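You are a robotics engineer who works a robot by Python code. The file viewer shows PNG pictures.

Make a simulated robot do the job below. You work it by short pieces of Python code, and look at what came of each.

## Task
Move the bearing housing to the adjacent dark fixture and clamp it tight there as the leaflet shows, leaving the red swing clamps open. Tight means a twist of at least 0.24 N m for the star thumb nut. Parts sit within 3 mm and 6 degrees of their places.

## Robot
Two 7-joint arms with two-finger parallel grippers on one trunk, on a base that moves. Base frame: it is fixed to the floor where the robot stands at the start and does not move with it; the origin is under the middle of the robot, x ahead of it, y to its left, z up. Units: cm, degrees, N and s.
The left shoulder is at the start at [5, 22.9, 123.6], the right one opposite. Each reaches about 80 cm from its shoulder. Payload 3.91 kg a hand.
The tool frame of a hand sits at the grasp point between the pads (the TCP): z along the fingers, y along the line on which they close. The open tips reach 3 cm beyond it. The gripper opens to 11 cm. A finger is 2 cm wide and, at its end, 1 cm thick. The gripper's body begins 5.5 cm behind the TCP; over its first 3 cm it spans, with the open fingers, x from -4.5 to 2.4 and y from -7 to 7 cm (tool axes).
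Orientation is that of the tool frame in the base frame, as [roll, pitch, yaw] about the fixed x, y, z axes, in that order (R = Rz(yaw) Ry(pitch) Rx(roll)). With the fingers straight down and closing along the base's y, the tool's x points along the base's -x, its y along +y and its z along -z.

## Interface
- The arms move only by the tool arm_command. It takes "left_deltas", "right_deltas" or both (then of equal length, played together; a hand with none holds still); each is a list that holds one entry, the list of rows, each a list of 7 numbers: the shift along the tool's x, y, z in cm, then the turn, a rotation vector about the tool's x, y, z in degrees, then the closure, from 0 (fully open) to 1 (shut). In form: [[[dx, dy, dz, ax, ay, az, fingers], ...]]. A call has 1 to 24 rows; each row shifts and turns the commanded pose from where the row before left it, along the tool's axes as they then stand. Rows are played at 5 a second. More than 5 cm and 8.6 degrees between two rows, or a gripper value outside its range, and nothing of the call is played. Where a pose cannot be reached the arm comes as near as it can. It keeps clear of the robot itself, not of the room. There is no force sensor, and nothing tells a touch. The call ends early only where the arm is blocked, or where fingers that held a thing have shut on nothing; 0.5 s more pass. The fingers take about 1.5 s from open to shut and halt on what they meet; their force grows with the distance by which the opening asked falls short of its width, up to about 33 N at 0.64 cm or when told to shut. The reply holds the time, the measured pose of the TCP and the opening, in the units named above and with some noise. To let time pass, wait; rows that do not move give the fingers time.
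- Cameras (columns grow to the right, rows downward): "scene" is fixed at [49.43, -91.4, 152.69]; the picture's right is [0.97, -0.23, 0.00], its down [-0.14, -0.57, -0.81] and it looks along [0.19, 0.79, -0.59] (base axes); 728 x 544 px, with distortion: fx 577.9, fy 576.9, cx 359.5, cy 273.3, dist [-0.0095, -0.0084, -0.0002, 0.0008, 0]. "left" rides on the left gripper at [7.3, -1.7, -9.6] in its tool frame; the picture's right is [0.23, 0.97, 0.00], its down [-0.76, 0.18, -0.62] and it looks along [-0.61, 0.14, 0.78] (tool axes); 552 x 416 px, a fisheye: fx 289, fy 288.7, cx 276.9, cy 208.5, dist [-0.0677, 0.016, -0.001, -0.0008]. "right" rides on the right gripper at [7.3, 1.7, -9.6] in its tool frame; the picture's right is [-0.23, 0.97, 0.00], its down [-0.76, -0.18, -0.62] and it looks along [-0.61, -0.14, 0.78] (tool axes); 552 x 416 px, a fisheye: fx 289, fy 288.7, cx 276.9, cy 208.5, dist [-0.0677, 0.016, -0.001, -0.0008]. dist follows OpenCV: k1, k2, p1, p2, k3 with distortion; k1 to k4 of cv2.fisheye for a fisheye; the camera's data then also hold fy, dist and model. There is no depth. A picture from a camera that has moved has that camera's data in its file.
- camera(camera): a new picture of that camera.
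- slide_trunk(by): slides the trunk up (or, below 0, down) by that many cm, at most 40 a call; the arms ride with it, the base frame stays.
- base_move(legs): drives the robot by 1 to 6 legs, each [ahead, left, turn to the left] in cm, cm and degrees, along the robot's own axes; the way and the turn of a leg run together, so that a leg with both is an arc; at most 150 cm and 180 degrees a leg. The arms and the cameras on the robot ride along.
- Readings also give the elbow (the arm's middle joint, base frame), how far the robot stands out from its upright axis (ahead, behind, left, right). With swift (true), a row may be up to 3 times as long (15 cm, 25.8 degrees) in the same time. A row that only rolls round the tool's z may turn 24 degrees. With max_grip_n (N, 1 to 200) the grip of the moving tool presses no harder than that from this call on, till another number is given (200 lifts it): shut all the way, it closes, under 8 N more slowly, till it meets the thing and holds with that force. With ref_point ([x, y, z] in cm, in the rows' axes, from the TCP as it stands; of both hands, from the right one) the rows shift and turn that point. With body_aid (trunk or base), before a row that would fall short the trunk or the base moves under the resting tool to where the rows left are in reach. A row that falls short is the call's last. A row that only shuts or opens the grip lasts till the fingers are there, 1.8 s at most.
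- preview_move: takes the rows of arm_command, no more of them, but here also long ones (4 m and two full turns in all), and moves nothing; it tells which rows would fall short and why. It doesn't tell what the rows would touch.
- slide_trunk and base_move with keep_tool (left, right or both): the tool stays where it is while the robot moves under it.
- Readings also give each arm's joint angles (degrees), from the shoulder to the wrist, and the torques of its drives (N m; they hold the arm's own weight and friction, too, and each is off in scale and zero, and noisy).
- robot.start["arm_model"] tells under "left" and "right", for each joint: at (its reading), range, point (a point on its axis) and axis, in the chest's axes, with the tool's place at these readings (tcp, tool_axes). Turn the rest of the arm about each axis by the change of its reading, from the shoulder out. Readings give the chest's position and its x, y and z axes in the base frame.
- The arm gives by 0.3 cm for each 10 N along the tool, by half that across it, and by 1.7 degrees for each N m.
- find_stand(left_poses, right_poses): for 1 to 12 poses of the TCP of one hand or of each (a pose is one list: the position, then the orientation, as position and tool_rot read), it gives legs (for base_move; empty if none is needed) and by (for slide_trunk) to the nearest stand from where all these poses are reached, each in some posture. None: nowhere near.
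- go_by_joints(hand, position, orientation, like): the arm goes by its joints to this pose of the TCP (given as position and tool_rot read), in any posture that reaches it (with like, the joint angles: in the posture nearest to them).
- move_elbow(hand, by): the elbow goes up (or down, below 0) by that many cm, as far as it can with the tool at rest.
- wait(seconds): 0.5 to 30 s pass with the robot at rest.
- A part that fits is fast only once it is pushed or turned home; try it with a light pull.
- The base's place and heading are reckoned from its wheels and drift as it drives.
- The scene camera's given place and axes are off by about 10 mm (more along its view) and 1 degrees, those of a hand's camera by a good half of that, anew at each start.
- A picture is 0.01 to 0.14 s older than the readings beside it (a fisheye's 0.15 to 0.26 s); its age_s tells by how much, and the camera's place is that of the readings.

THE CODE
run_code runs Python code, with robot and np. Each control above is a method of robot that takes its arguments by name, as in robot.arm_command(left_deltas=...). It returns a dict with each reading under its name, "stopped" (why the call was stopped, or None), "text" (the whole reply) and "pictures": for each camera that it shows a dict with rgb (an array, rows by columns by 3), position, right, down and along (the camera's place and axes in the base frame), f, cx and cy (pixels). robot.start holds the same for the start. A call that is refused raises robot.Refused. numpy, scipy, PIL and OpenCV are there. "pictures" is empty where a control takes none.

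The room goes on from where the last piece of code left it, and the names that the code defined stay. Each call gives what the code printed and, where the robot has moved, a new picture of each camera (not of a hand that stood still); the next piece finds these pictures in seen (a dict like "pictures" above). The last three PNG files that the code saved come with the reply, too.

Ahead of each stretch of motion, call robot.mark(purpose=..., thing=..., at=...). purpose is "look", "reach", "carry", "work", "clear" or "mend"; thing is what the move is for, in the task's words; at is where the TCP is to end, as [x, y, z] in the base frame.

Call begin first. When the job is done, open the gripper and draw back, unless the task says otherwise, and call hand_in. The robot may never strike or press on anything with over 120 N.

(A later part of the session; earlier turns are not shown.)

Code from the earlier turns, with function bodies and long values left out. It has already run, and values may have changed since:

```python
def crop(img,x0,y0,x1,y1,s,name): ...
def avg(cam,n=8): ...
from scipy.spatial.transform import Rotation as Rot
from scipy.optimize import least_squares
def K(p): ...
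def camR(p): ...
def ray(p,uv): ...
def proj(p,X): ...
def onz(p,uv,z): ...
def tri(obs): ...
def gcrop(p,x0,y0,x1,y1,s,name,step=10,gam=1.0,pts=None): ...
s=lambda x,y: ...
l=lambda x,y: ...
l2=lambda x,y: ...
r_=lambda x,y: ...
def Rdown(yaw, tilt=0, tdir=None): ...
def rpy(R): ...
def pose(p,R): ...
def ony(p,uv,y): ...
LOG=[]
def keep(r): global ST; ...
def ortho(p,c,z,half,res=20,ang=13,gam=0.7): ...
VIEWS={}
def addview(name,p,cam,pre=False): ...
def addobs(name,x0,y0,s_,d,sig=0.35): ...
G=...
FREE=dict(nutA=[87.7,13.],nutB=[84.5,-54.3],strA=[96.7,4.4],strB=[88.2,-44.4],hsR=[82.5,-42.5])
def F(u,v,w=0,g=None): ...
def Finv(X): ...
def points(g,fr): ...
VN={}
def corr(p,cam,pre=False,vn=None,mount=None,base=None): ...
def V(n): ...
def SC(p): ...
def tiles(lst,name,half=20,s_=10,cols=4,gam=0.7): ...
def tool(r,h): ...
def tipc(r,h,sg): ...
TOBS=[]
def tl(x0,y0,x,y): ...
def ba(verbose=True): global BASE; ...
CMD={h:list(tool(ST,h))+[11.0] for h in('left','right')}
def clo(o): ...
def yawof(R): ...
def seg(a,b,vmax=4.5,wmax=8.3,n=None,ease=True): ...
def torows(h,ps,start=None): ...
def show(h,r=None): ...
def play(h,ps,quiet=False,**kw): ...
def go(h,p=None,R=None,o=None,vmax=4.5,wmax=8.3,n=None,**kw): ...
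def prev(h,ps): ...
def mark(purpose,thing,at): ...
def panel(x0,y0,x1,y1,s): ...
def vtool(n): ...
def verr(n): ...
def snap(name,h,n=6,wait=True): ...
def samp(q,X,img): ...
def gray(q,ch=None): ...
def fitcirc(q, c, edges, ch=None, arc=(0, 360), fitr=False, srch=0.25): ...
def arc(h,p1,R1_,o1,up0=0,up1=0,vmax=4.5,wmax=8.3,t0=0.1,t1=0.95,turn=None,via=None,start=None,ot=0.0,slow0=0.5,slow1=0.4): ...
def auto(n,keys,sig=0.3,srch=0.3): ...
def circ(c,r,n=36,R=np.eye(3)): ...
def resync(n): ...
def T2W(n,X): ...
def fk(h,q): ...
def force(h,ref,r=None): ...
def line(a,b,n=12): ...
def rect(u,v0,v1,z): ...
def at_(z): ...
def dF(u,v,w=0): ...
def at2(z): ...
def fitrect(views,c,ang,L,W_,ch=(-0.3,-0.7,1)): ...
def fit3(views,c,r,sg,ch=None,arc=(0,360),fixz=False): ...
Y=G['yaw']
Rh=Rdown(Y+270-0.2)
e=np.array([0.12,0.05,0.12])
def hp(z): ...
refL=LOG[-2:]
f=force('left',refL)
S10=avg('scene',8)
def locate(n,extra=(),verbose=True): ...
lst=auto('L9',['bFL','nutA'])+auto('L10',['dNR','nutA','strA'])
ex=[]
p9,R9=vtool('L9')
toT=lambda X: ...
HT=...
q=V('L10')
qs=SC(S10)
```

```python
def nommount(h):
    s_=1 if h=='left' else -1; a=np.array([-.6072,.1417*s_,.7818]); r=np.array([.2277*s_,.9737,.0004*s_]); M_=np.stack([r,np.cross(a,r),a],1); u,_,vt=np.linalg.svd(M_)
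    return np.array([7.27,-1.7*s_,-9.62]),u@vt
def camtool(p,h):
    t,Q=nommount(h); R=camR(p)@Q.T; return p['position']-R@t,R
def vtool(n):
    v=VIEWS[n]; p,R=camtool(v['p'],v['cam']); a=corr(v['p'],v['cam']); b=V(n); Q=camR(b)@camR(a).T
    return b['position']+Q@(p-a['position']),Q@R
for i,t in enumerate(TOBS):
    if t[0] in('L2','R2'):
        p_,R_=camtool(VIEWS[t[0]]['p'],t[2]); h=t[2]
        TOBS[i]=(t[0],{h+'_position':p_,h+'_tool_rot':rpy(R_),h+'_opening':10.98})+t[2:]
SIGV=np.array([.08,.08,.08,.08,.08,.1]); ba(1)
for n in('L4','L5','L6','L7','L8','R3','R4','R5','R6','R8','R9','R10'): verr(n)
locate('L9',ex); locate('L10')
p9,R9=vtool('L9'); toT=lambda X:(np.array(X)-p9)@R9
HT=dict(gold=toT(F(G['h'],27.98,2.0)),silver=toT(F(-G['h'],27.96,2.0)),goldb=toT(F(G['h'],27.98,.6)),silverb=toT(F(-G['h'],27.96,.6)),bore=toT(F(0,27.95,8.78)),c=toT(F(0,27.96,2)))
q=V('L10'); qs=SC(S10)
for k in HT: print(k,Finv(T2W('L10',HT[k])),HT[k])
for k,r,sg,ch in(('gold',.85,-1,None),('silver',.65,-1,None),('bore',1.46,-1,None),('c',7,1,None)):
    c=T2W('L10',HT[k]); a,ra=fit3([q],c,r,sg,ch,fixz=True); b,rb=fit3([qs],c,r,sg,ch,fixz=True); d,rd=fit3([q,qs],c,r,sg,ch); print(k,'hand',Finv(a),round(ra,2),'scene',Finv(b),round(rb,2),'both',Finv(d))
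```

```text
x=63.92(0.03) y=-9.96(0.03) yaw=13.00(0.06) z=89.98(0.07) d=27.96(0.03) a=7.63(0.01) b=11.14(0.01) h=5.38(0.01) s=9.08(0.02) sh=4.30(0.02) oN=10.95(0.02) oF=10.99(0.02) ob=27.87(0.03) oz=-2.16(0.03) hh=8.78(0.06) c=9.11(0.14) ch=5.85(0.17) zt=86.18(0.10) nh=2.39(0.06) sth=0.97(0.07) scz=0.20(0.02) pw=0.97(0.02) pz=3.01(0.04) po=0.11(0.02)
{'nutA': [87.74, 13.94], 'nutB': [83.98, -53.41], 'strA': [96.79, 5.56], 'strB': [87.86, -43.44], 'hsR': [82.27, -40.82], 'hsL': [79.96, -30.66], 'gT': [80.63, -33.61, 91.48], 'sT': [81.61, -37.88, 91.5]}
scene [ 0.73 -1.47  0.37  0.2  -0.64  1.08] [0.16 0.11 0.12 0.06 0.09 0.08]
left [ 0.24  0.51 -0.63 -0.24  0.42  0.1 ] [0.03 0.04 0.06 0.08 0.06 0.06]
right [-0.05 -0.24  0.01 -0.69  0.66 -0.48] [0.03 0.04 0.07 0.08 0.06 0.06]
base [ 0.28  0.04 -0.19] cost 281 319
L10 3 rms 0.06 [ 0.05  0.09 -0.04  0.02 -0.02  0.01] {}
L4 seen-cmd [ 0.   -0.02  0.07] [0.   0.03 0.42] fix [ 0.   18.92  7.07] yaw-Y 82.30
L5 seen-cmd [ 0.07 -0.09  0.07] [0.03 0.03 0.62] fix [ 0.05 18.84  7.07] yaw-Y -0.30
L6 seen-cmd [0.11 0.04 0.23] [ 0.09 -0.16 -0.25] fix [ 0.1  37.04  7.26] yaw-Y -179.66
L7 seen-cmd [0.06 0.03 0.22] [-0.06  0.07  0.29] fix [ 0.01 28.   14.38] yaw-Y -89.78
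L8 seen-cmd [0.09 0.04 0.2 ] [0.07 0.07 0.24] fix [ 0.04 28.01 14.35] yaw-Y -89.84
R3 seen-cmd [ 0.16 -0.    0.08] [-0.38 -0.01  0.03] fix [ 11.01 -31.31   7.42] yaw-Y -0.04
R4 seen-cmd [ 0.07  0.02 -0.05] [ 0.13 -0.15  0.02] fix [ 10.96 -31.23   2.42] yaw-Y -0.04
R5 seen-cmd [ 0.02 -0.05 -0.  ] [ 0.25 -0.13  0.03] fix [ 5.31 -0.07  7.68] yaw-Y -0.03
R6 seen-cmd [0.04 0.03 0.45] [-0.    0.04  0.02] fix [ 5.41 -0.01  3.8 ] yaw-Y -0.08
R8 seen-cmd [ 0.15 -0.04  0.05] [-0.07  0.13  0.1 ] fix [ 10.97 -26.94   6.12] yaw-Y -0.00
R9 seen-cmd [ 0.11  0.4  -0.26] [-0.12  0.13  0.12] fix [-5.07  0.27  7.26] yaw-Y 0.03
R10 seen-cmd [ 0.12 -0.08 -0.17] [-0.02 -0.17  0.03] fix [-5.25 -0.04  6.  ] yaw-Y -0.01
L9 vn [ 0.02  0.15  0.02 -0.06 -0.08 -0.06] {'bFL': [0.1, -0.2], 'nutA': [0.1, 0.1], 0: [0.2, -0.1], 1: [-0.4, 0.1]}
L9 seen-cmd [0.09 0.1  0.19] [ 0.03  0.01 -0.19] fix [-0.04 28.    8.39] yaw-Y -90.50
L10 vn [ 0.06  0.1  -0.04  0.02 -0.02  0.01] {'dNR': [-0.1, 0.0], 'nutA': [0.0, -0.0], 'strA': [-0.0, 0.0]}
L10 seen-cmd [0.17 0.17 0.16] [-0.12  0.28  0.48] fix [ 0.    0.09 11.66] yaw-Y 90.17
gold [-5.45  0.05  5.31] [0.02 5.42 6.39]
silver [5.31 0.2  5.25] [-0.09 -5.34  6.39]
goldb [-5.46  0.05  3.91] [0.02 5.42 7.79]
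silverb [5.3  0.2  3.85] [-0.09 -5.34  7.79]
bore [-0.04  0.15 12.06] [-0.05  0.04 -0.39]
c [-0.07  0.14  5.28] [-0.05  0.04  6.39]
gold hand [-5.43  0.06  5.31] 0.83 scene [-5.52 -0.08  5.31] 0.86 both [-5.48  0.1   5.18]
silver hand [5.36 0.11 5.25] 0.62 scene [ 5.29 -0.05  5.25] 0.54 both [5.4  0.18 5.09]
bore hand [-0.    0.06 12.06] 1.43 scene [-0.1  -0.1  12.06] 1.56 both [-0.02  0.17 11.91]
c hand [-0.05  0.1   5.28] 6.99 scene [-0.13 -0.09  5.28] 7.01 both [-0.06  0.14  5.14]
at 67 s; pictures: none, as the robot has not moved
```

```python
Y=G['yaw']; refL=LOG[-2:]
Rz=lambda a:Rot.from_euler('z',a,degrees=True).as_matrix()
b=CMD['left'][0]+dF(0.05,-0.09); Rh3=Rz(-0.4)@CMD['left'][1]
play('left',[(b+[0,0,-z],Rh3,0) for z in(0.4,0.8,1.1,1.4,1.7)]); f=force('left',refL); print(f)
if f[2]>-6:
    play('left',[(b+[0,0,-z],Rh3,0) for z in(2.2,2.7,3.1,3.4,3.7,3.9)]); f=force('left',refL); print(f,Finv(tool(ST,'left')[0]))
p=snap('L11','left'); S11=avg('scene',6)
gcrop(p,100,0,480,280,4,'a.png',gam=0.7)
gcrop(S11,270,200,400,340,9,'b.png',gam=0.8,pts=proj(SC(S11),np.vstack([circ(F(0,0,2),7,60),circ(F(0,0,8.8),2.6)])))
```

```text
left t 68.0 p [ 63.93 -10.02  99.85] yaw 102.6 err [0.13 0.09 0.07] [-0.16  0.27  0.31] open 4.94 stop None
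   q [92.5, 45.0, -85.6, 126.9, -84.6, 93.9, 4.9] tau [12.62, 1.0, 8.51, -1.37, 0.06, 0.05, -0.1]
[-0.27  0.42  0.39]
left t 69.4 p [ 63.82 -10.07  98.38] yaw 102.6 err [0.02 0.04 0.8 ] [ 0.02 -0.1   0.31] open 4.94 stop None
   q [90.6, 45.2, -86.8, 127.1, -87.5, 92.6, 4.9] tau [8.03, 0.42, 3.37, -1.01, -0.19, -0.27, 0.01]
[  0.84  -0.89 -19.16] [-0.12 -0.09  8.4 ]
at 70 s; pictures: scene, left, a.png, b.png
```

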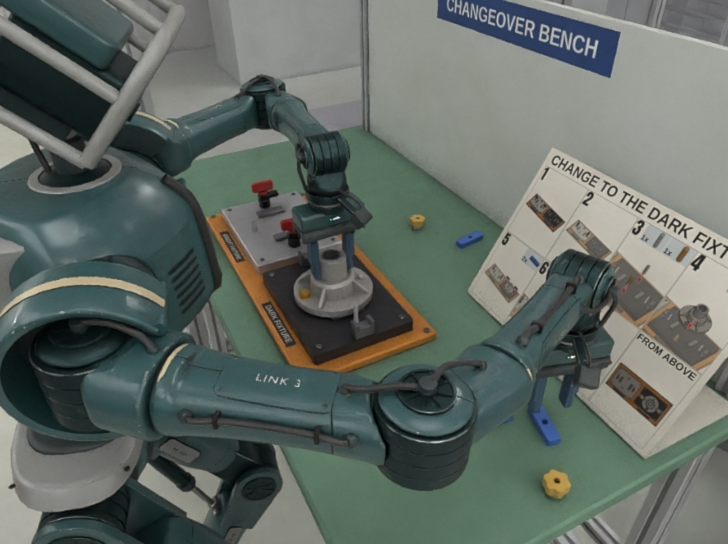

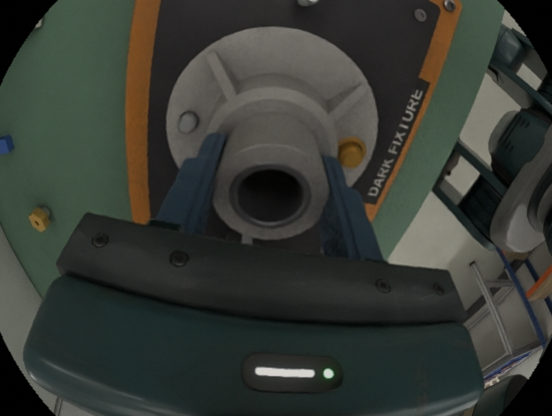

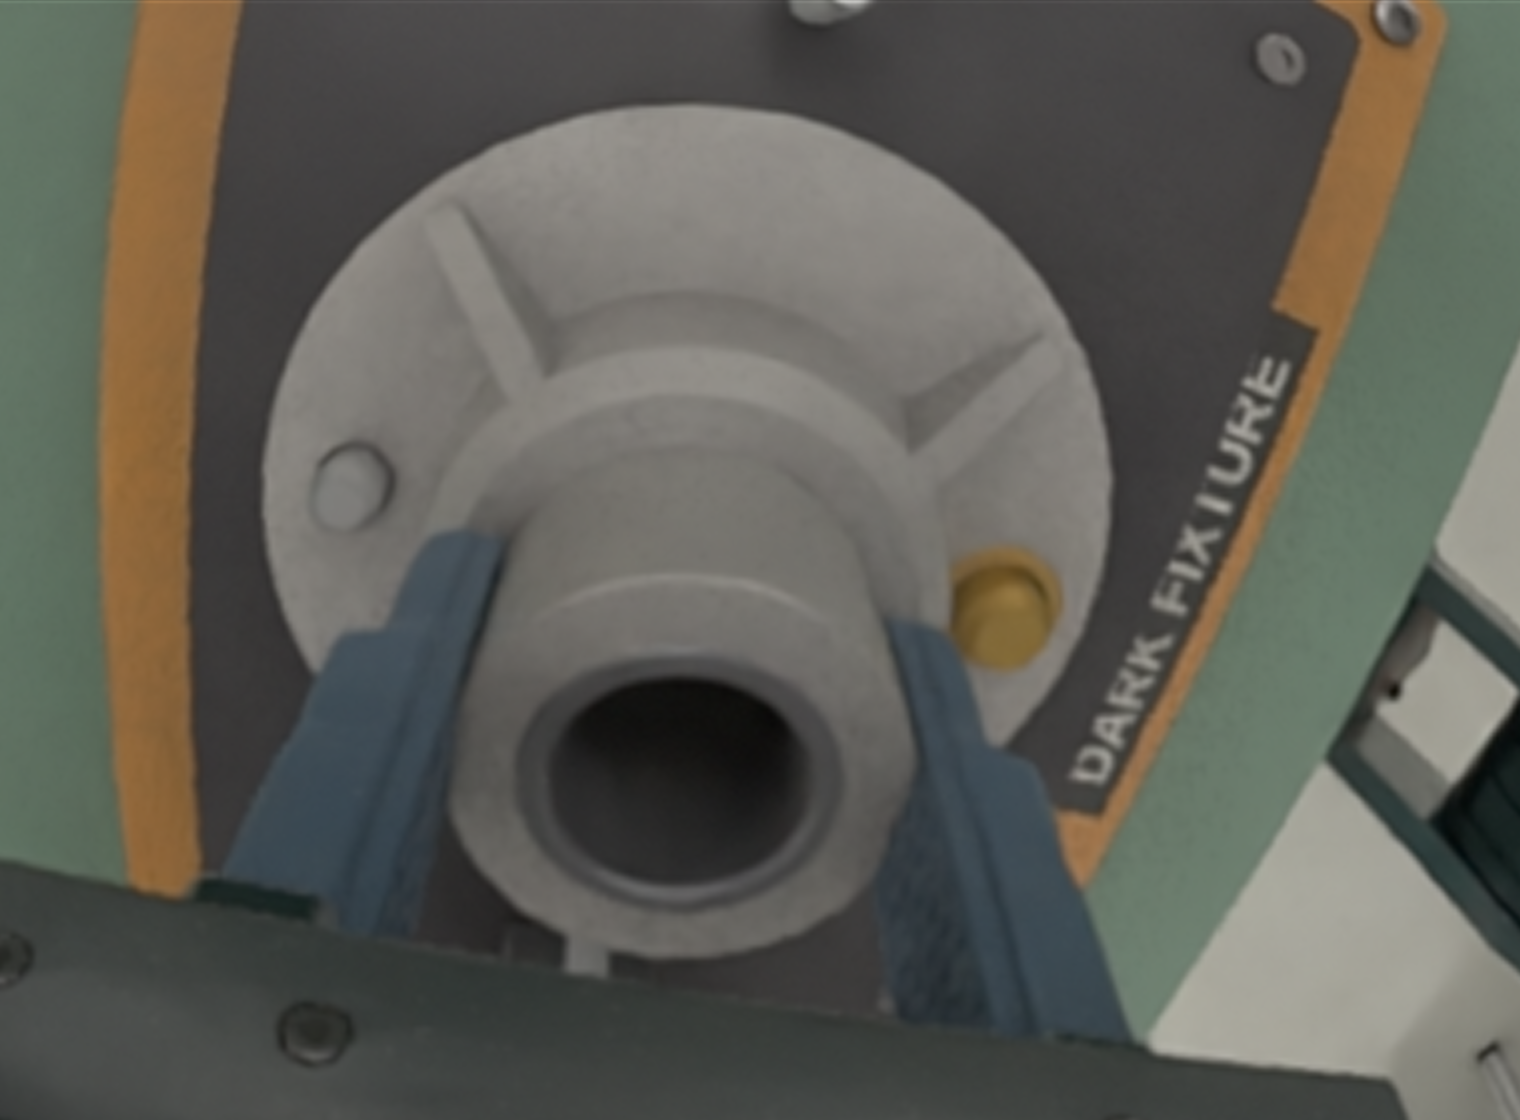

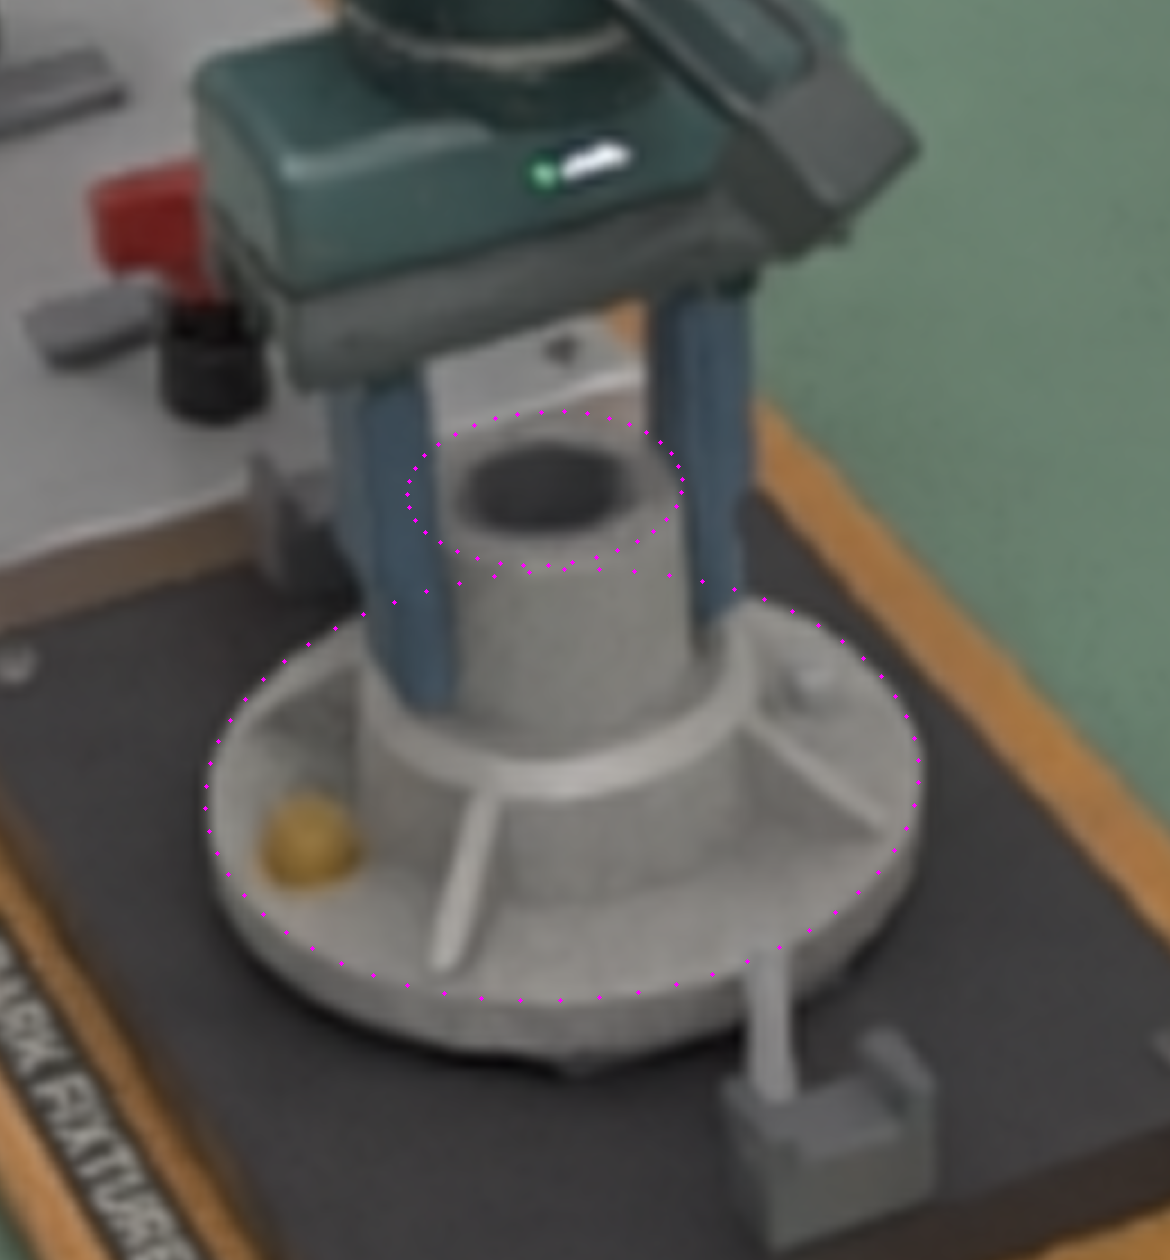

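```python
Pn=points(G,FREE); sA=Pn['strA']+[-0.03,-0.04,0]
b2=b+[0,0,-3.3]
def tcp_for(tip,R): return np.array(tip)-R[:,2]*3.0
RsA=Rdown(22.8,11)
gA=tcp_for([sA[0],sA[1],G['zt']+0.38],RsA)
st=(b2+[0,0,3.5],Rh3,6.8)
ps=[(b2+[0,0,1.3],Rh3,6.8),st]+arc('left',gA+[0,0,4.0],RsA,3.8,up0=5,up1=13,start=st,slow0=0.8,slow1=0.35,t0=0.03,t1=0.9,ot=0.25)
print(np.array([Finv(p_)-[0,0,3] for p_,R_,o_ in ps]).T)
t=robot.preview_move(left_deltas=[torows('left',ps+[(gA,RsA,3.8)])])['text']; print(t)
if t.startswith('every row'):
    mark('clear','bearing housing',b2+[0,0,3.5])
    play('left',[(b2,Rh3,0),(b2,Rh3,6.8)],quiet=True)
    mark('reach','blue strap clamp',gA)
    play('left',ps)
    snap('L12','left'); snap('R12','right',wait=False)
    gcrop(V('L12'),0,0,552,290,2.8,'a.png',gam=0.7,pts=proj(V('L12'),list(points(G,FREE).values())))
    gcrop(V('R12'),200,60,440,270,5,'b.png',gam=0.7,pts=proj(V('R12'),list(points(G,FREE).values())))
```

```text
[[-0.15 -0.15  2.06  5.54  9.09 12.66 16.22 19.76 23.26 26.67 29.92 32.78 34.75 34.92]
 [-0.12 -0.12  0.36  1.13  1.91  2.7   3.48  4.26  5.03  5.78  6.5   7.12  7.56  7.6 ]
 [ 6.5   8.7  10.6  11.39 11.7  11.72 11.49 11.03 10.3   9.24  7.73  5.56  2.05  0.53]]
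every row is in reach
left t 74.1 p [96.03  5.57 93.47] yaw 22.7 err [-0.2   0.27 -0.04] [ 0.01  0.22 -0.08] open 3.82 stop None
   q [86.0, 25.1, -87.7, 40.4, -99.7, 79.3, -141.0] tau [16.51, 0.98, 4.17, -0.36, -0.17, -0.21, -0.02]
at 75 s; pictures: scene, left, a.png, b.png
```

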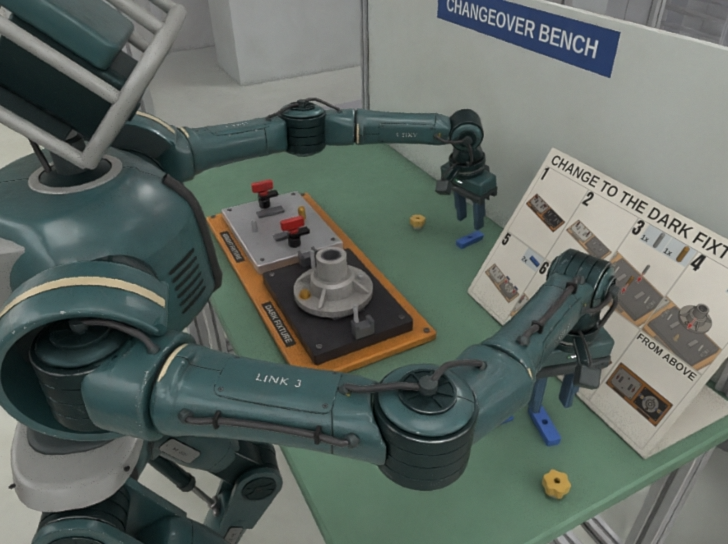

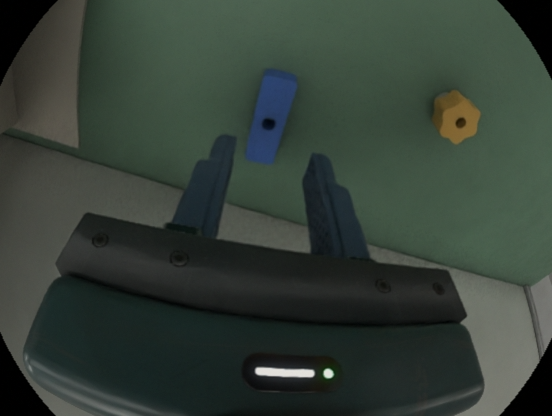

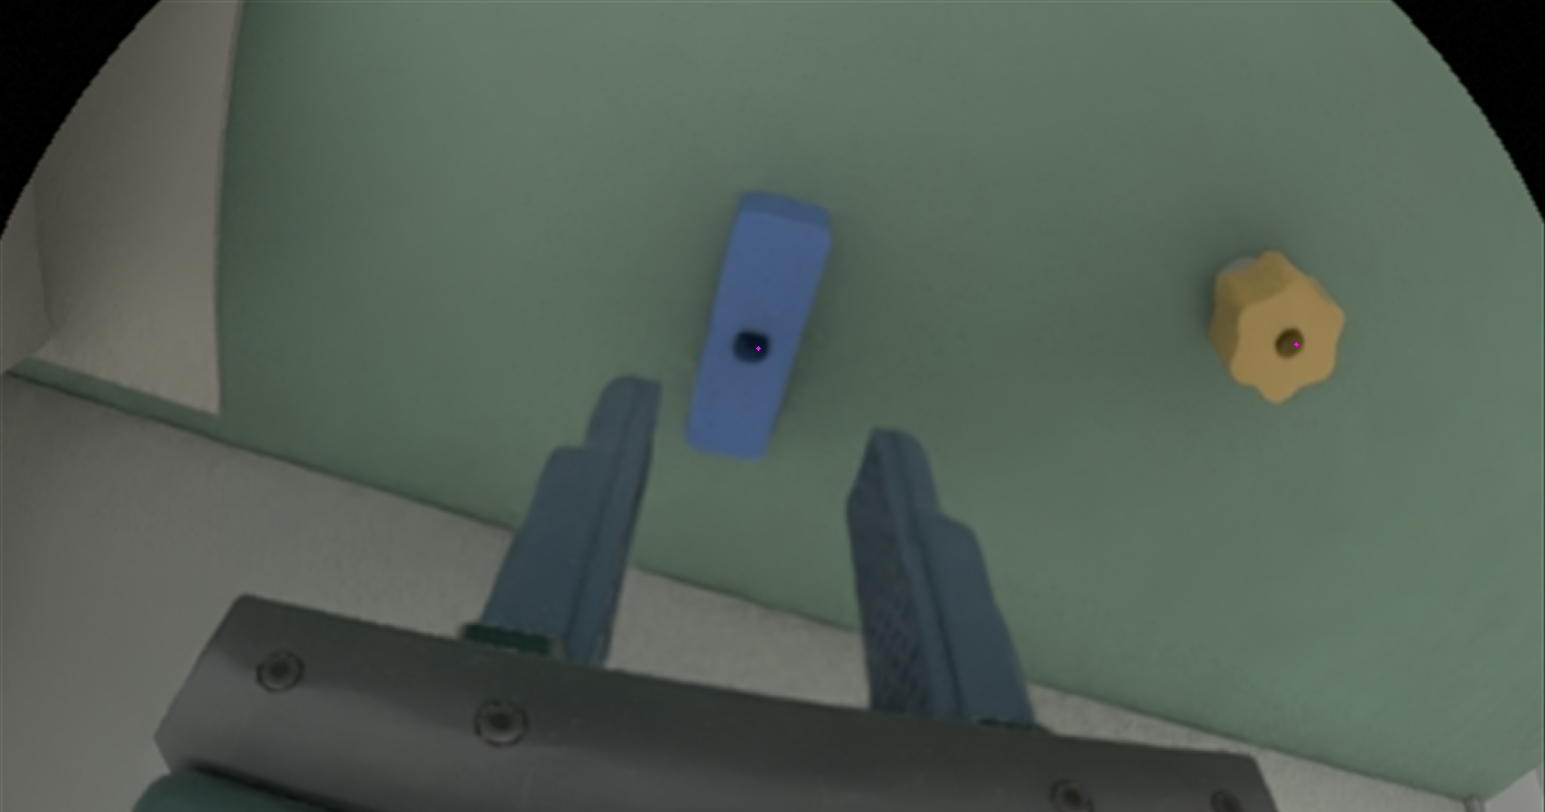

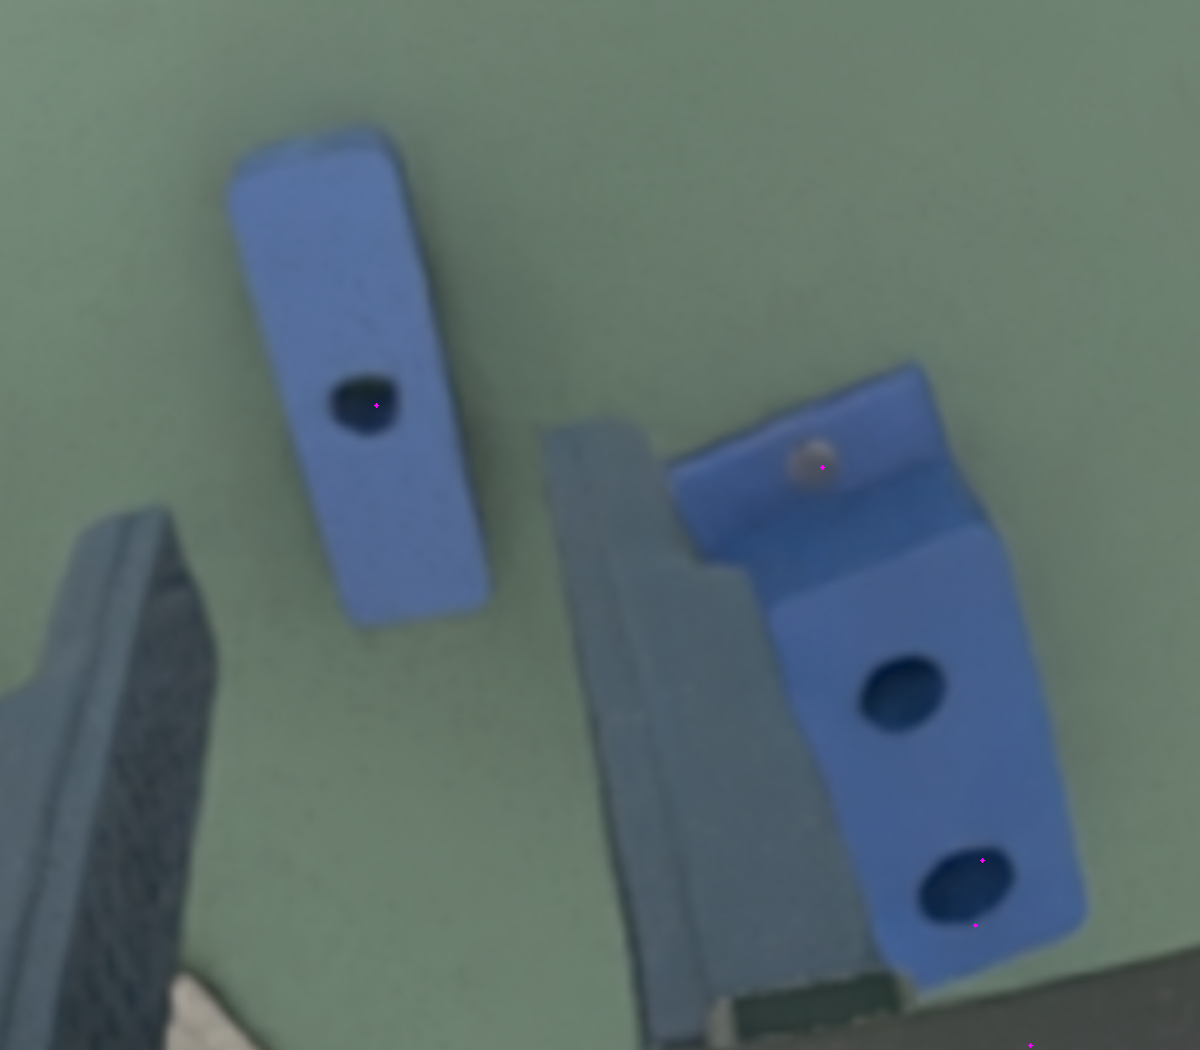

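```python
auto('L12',['strA','nutA'],srch=0.3); auto('R12',['strB']); auto('R11',['strB']); addobs('R12',200,60,5,dict(hsR=(813,464)),0.4); ba(3)
Pn=points(G,FREE)
for n,k,a in(('R12','strB',87.5),('L12','strA',22.8)):
    verr(n); print(fitrect([V(n)],Pn[k],a,6.6,2.0,ch=(0,0,1))[0],fitcirc(V(n),Pn[k],[(.45,-1)],fitr=True)[1])
eR=(verr('R12')[0]+verr('R11')[0])/2
sB=Pn['strB']; xb=fitrect([V('R12')],sB,87.5,6.6,2.0,ch=(0,0,1))[0]
RsB=Rdown(xb[2]+0.2); gB=np.array([sB[0],sB[1],G['zt']+3.22])-eR
ref=LOG[-2:]
mark('reach','blue strap clamp',gB)
play('right',[(gB+[0,0,z],RsB,3.3) for z in(3.6,1.8,0.6,0)]); print(force('right',ref))
play('right',[(gB,RsB,0)],max_grip_n=25)
p=snap('R13','right'); print(force('right',ref))
gcrop(V('R13'),180,60,440,280,5,'b.png',gam=0.7,pts=proj(V('R13'),list(points(G,FREE).values())))
```

```text
x=63.94(0.03) y=-9.96(0.02) yaw=13.02(0.05) z=89.95(0.06) d=27.97(0.03) a=7.63(0.01) b=11.15(0.01) h=5.38(0.01) s=9.08(0.02) sh=4.30(0.02) oN=10.96(0.02) oF=11.00(0.02) ob=27.88(0.03) oz=-2.17(0.03) hh=8.78(0.06) c=9.11(0.14) ch=5.85(0.17) zt=86.13(0.08) nh=2.40(0.05) sth=0.99(0.04) scz=0.20(0.02) pw=0.97(0.02) pz=3.00(0.04) po=0.10(0.02)
{'nutA': [87.8, 13.94], 'nutB': [84.05, -53.45], 'strA': [96.82, 5.53], 'strB': [87.93, -43.45], 'hsR': [82.34, -40.84], 'hsL': [80.02, -30.66], 'gT': [80.68, -33.61, 91.45], 'sT': [81.67, -37.89, 91.46]}
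scene [ 0.78 -1.5   0.3   0.18 -0.65  1.07] [0.16 0.1  0.11 0.06 0.09 0.07]
left [ 0.24  0.5  -0.62 -0.24  0.43  0.09] [0.03 0.04 0.06 0.08 0.06 0.06]
right [-0.04 -0.25  0.04 -0.71  0.66 -0.49] [0.03 0.04 0.06 0.08 0.06 0.05]
base [ 0.28  0.03 -0.19] cost 287 329
L10 3 rms 0.06 [ 0.09  0.07 -0.06  0.02 -0.02 -0.02] {}
L12 2 rms 0.02 [-0.06  0.09  0.04  0.01  0.01  0.01] {}
R12 2 rms 0.09 [-0.06  0.   -0.01  0.    0.01 -0.02] {}
R12 seen-cmd [-0.01 -0.1  -0.13] [ 0.05 -0.23 -0.24] fix [ 15.59 -38.17   3.97] yaw-Y 74.24
[-0.03 -0.12 87.43  6.83  1.99] [np.float64(0.43121321678687413)]
L12 seen-cmd [-0.07  0.3   0.04] [-0.04  0.21  0.06] fix [34.89  7.9   3.6 ] yaw-Y 9.84
[-0.02 -0.03 22.34  6.61  1.99] [np.float64(0.4234627049282065)]
R12 seen-cmd [-0.01 -0.1  -0.13] [ 0.05 -0.23 -0.24] fix [ 15.59 -38.17   3.97] yaw-Y 74.24
R11 seen-cmd [-0.02 -0.12 -0.14] [ 0.05 -0.23 -0.21] fix [ 15.58 -38.18   3.96] yaw-Y 74.27
right t 75.7 p [ 87.9  -43.41  89.46] yaw 87.2 err [-0.05 -0.07 -0.02] [-0.01 -0.2  -0.43] open 3.27 stop None
   q [82.8, 27.3, -90.6, 63.2, 86.0, -83.4, -51.3] tau [15.21, 0.36, 3.63, 0.47, -0.15, 0.05, 0.05]
[ 0.21  0.11 -0.5 ]
right t 76.7 p [ 87.88 -43.39  89.47] yaw 87.2 err [-0.07 -0.05 -0.01] [-0.01 -0.2  -0.43] open 1.99 stop None
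   q [82.8, 27.3, -90.6, 63.2, 86.0, -83.4, -51.3] tau [15.36, 0.53, 3.57, 0.29, -0.11, -0.02, 0.03]
[-0.03 -0.   -0.27]
at 77 s; pictures: scene, right, b.png
```

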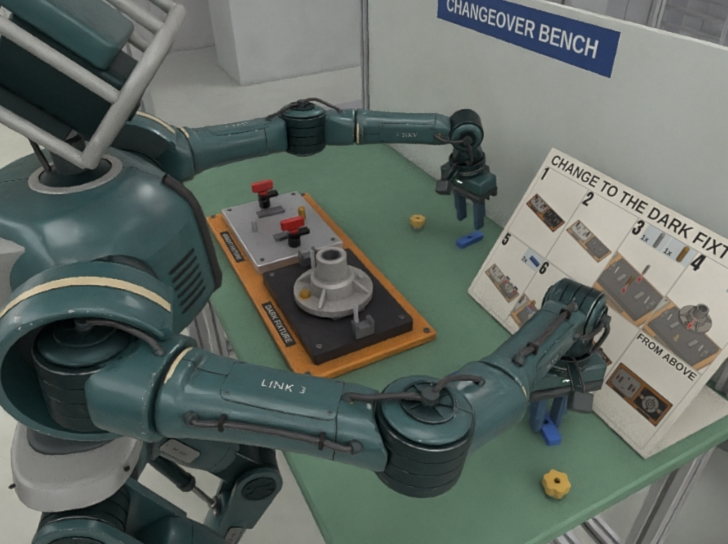

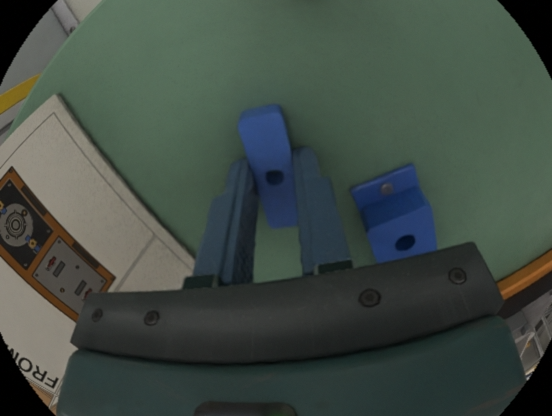

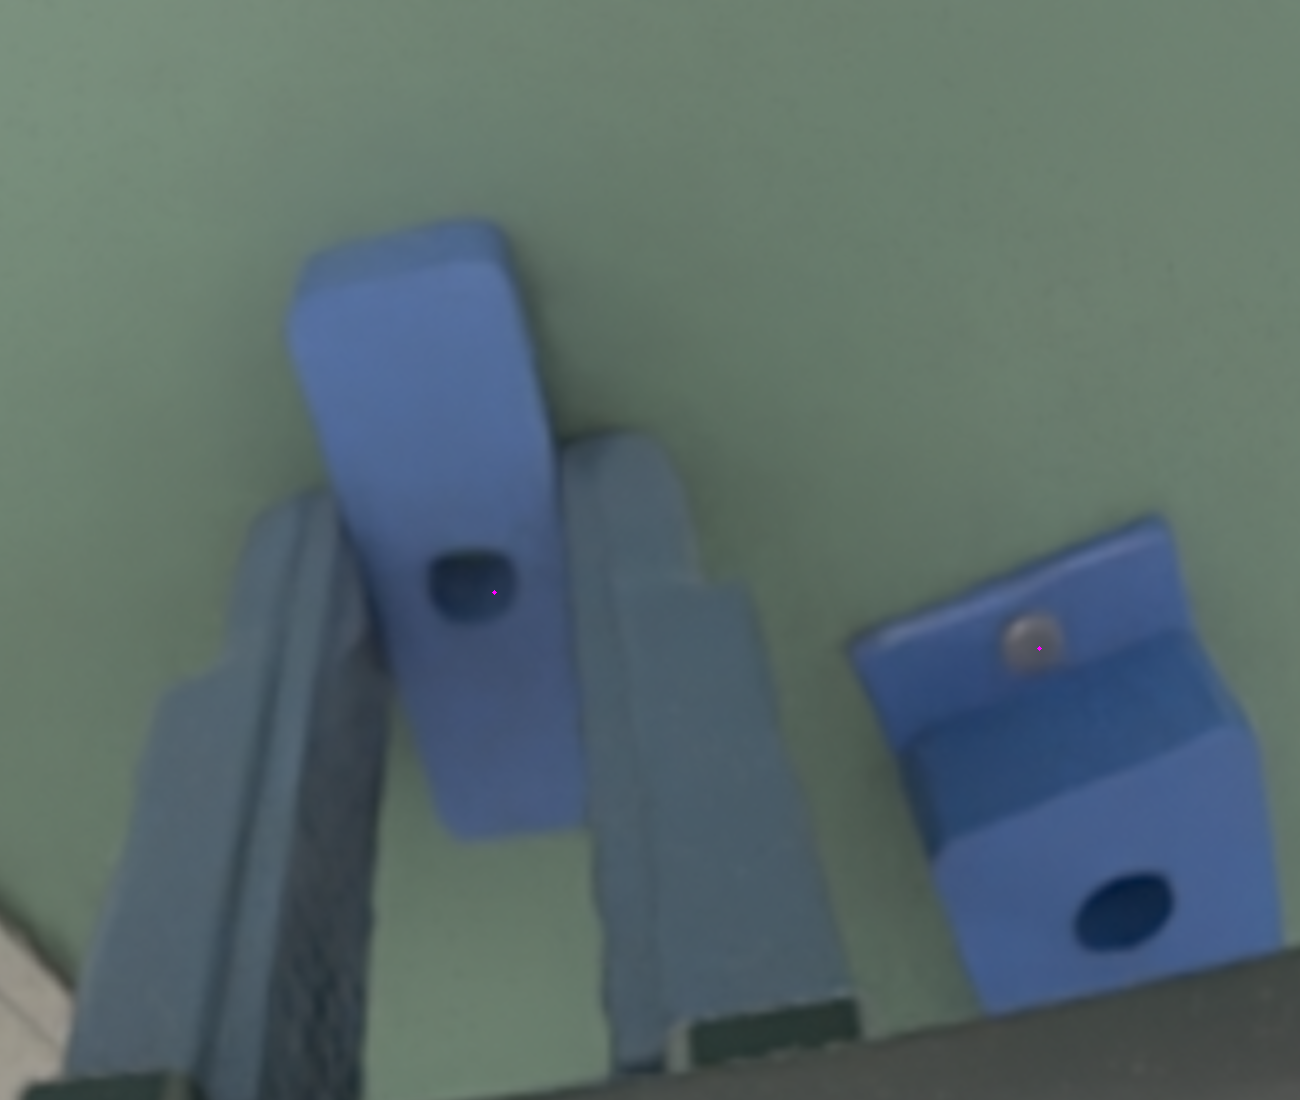

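```python
addobs('R13',180,60,5,dict(hsR=(1032,643)),0.3); locate('R13'); q=V('R13'); zs=G['zt']+1.0
c,_,_=fitcirc(q,onz(q,(180+471/5,60+586/5),zs),[(.43,-1)]); x,O=fitrect([q],c,87.3,6.6,2.0,ch=(-.5,-.5,1)); print(x)
p13,R13=vtool('R13'); hT=(c-p13)@R13; upT=R13.T@[0,0,1.]; print('hole top in tool',hT,upT*57.3,yawof(R13))
Y=G['yaw']; Rs=Rz(Y+90-yawof(R13))@CMD['right'][1]
def sR(z): return F(0,-G['s'],z+1.0)-Rz(Y+90-yawof(R13))@R13@hT   # z = strap bottom
ps=arc('right',sR(5.3)+[0,-0.1,0.1],Rs,0,up0=14,up1=9,slow0=0.3,slow1=0.25)
print(np.array([Finv(p_)-[0,0,3.3] for p_,R_,o_ in ps]).T)
mark('carry','blue strap clamp',sR(2.0)); play('right',ps)
p=snap('R14','right'); S14=avg('scene',6)
gcrop(V('R14'),0,0,552,290,2.8,'a.png',gam=0.7,pts=proj(V('R14'),list(points(G,FREE).values())))
```

```text
R13 vn [-0.06  0.04  0.05  0.    0.01 -0.  ] {'hsR': [0.0, 0.0]}
R13 seen-cmd [ 0.09 -0.19 -0.04] [ 0.14 -0.17 -0.47] fix [ 15.91 -38.13  -0.5 ] yaw-Y 74.13
[ 0.01 -0.16 86.35  7.02  1.98]
hole top in tool [ 0.01 -0.02  2.32] [ -0.15  -0.17 -57.3 ] 87.15117289330968
[[ 15.82  15.03  13.56  11.77   9.82   7.79   5.71   3.62   1.57   0.04  -0.04]
 [-37.84 -36.41 -33.76 -30.52 -27.   -23.34 -19.58 -15.8  -12.09  -9.32  -9.18]
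 [ -2.47   1.5    4.57   6.81   8.42   9.5   10.08  10.09   9.23   6.48   5.42]]
right t 79.8 p [ 65.95 -19.04  98.56] yaw 103.4 err [-0.02 -0.13 -0.1 ] [ 0.26 -0.25 -0.1 ] open 1.99 stop None
   q [91.9, 7.5, -88.3, 100.5, 91.9, -91.3, -10.5] tau [11.92, 0.71, 4.46, -0.48, -0.11, 0.07, -0.01]
at 80 s; pictures: scene, right, a.png
```

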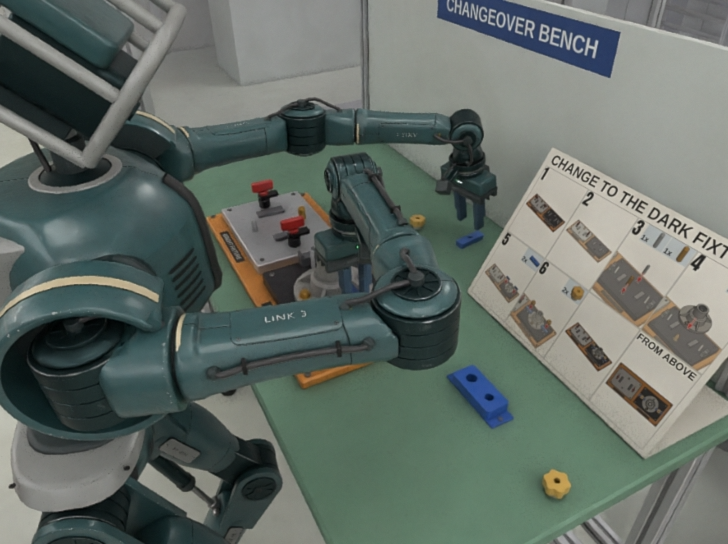

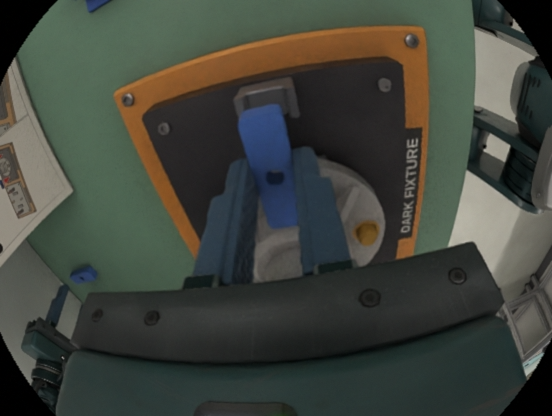

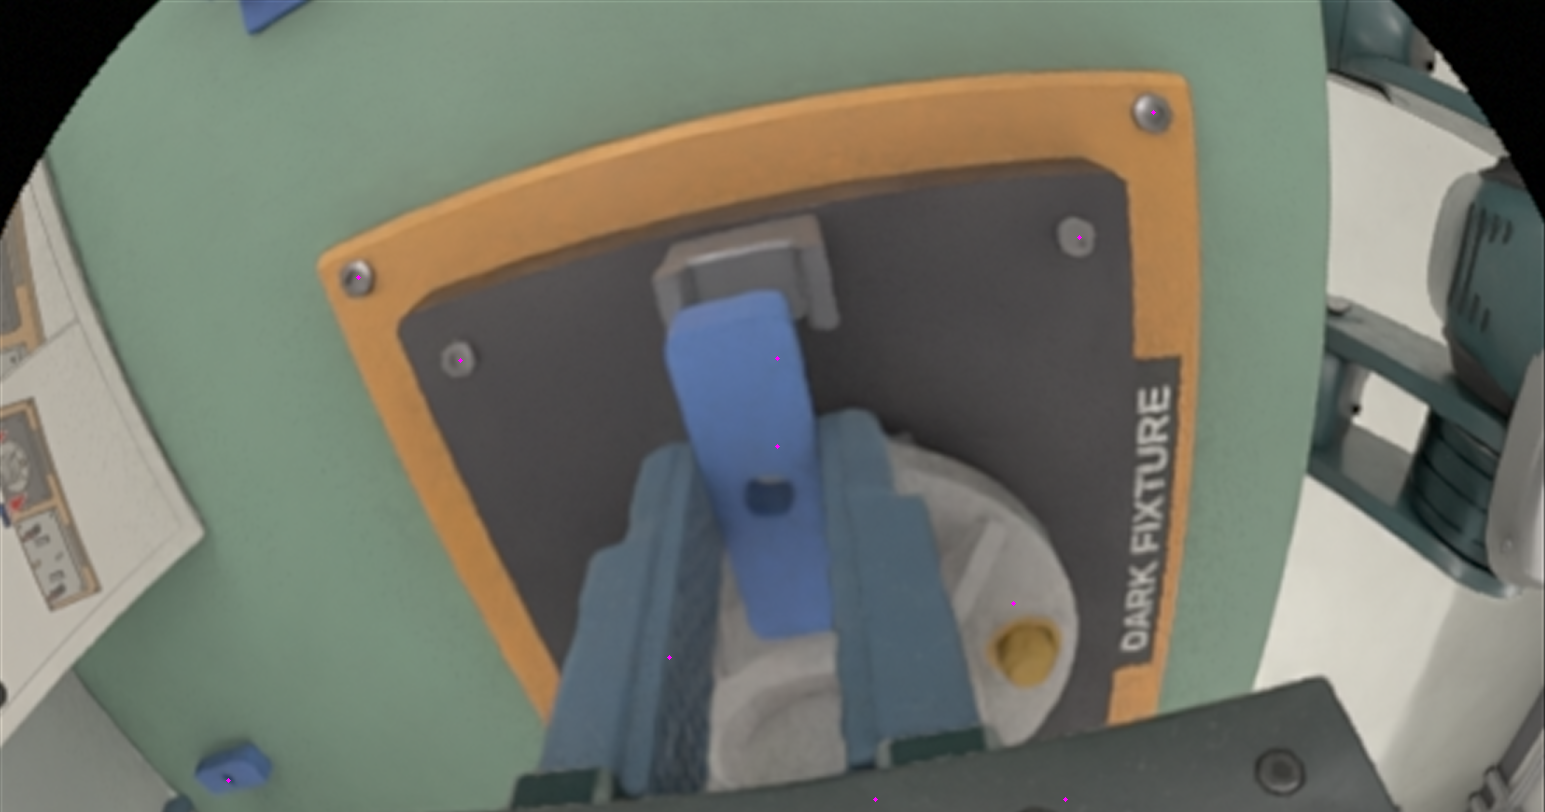

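```python
lst=auto('R14',['dNR','dFR','oNR','oFR']); locate('R14'); q=V('R14')
p14,R14=vtool('R14'); print('hole top',Finv(T2W('R14',hT)),'bottom',Finv(T2W('R14',hT-upT)))
x,O=fitrect([q],T2W('R14',hT),Y+90,6.8,2.0,ch=(-.5,-.5,1)); print(x,Y+90)
for k,vs in(('sRt',['R5','R6','R9','L2','S0']),('sLt',['R5','R6','R9','L5','L6'])):
    c,r=fit3([V(n) for n in vs],points(G,FREE)[k],.3,1); print(k,Finv(c),r)
tiles(lst,'c.png',half=12,s_=10,cols=4)
tiles([(V(n),(272,168)) for n in('R13','R14')],'a.png',half=70,s_=5,cols=2,gam=.6)
```

```text
R14 vn [-0.07 -0.02 -0.03 -0.02 -0.06  0.01] {'dNR': [0.5, 0.5], 'dFR': [0.4, 0.4], 'oNR': [-1.1, -0.5], 'oFR': [-0.3, -0.9]}
R14 seen-cmd [ 0.09 -0.   -0.27] [ 0.27 -0.28 -0.21] fix [ 0.04 -9.2   8.45] yaw-Y 90.27
hole top [ 0.07 -9.2   6.13] bottom [ 0.07 -9.2   5.13]
[  0.04  -0.15 102.53   7.04   1.99] 103.0204984158743
sRt [ 0.02 -9.11  4.23] 0.3052680281525461
sLt [0.01 9.1  4.34] 0.29569408668095987
at 80 s; pictures: c.png, a.png
```

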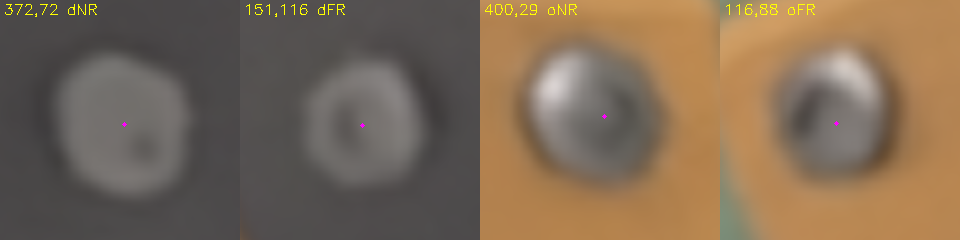

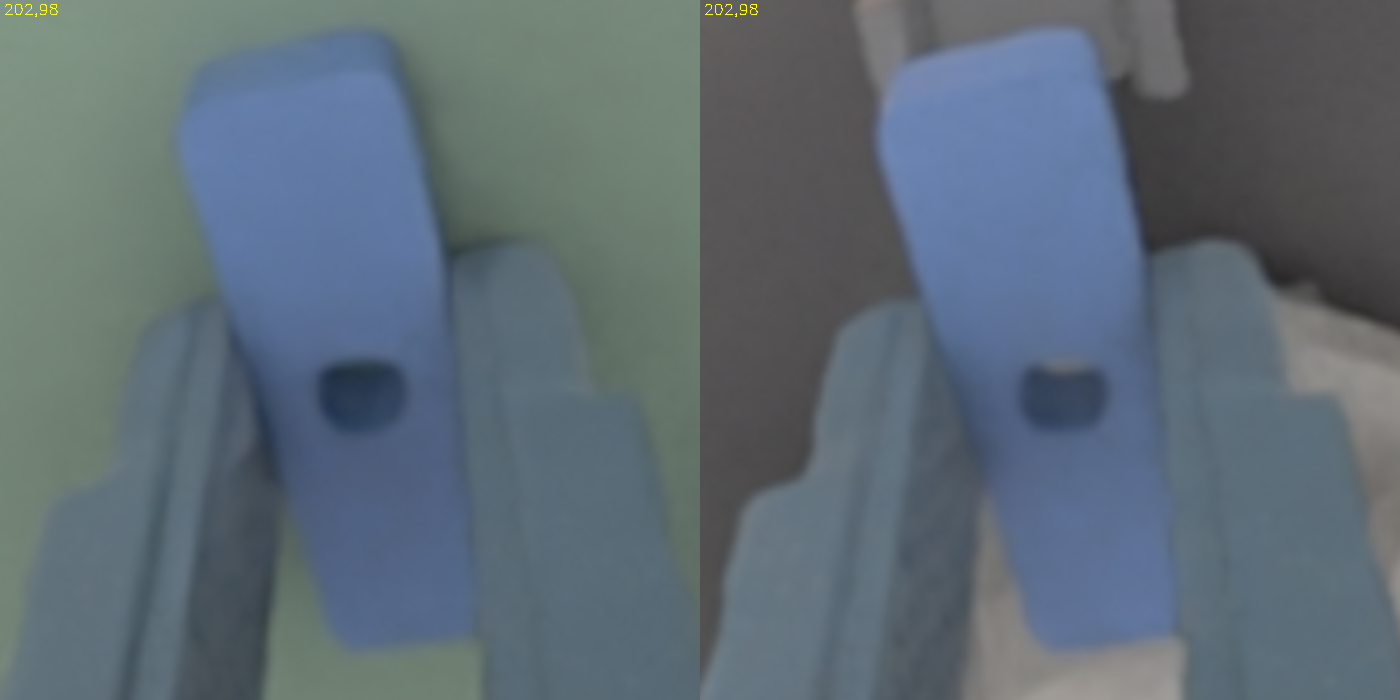

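```python
ref=LOG[-2:]; b=CMD['right'][0]+dF(-0.05,0.10); Rs=CMD['right'][1]
play('right',[(b+[0,0,-z],Rs,0) for z in(0.25,0.55,0.85,1.1,1.4)]); f=force('right',ref); print(f,Finv(tool(ST,'right')[0]))
if f[2]>-4.5:
    play('right',[(b+[0,0,-z],Rs,0) for z in(1.9,2.4,2.8,3.1,3.35)]); f=force('right',ref); print(f,Finv(tool(ST,'right')[0]))
p=snap('R15','right'); auto('R15',['dNR','dFR','oNR','oFR']); locate('R15'); print('hole top',Finv(T2W('R15',hT)))
gcrop(p,190,70,370,250,7,'a.png',gam=0.6)
```

```text
right t 81.5 p [ 65.84 -18.94  97.1 ] yaw 103.4 err [-0.06 -0.11 -0.16] [ 0.26 -0.25 -0.1 ] open 1.99 stop None
   q [90.5, 7.6, -89.5, 100.8, 90.4, -90.2, -10.3] tau [12.16, 0.66, 4.52, 0.07, -0.15, 0.02, 0.02]
[-0.07  0.1  -0.07] [-0.17 -9.17  7.15]
right t 82.7 p [ 65.95 -18.87  95.42] yaw 103.4 err [ 0.05 -0.04  0.11] [ 0.17 -0.27 -0.1 ] open 1.99 stop None
   q [88.8, 7.6, -91.0, 100.7, 88.4, -88.9, -10.3] tau [10.56, 0.19, 3.23, -0.12, -0.25, -0.08, 0.0]
[ 0.33 -0.18 -4.14] [-0.05 -9.13  5.47]
R15 vn [-0.06 -0.13 -0.12 -0.02  0.03  0.07] {'dNR': [0.2, 0.6], 'dFR': [-0.1, 0.5], 'oNR': [-0.3, -1.3], 'oFR': [0.4, -0.7]}
R15 seen-cmd [ 0.05 -0.08 -0.04] [ 0.14 -0.22 -0.14] fix [-0.06 -9.17  5.32] yaw-Y 90.33
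hole top [-0.04 -9.18  3.01]
at 83 s; pictures: scene, right, a.png
```

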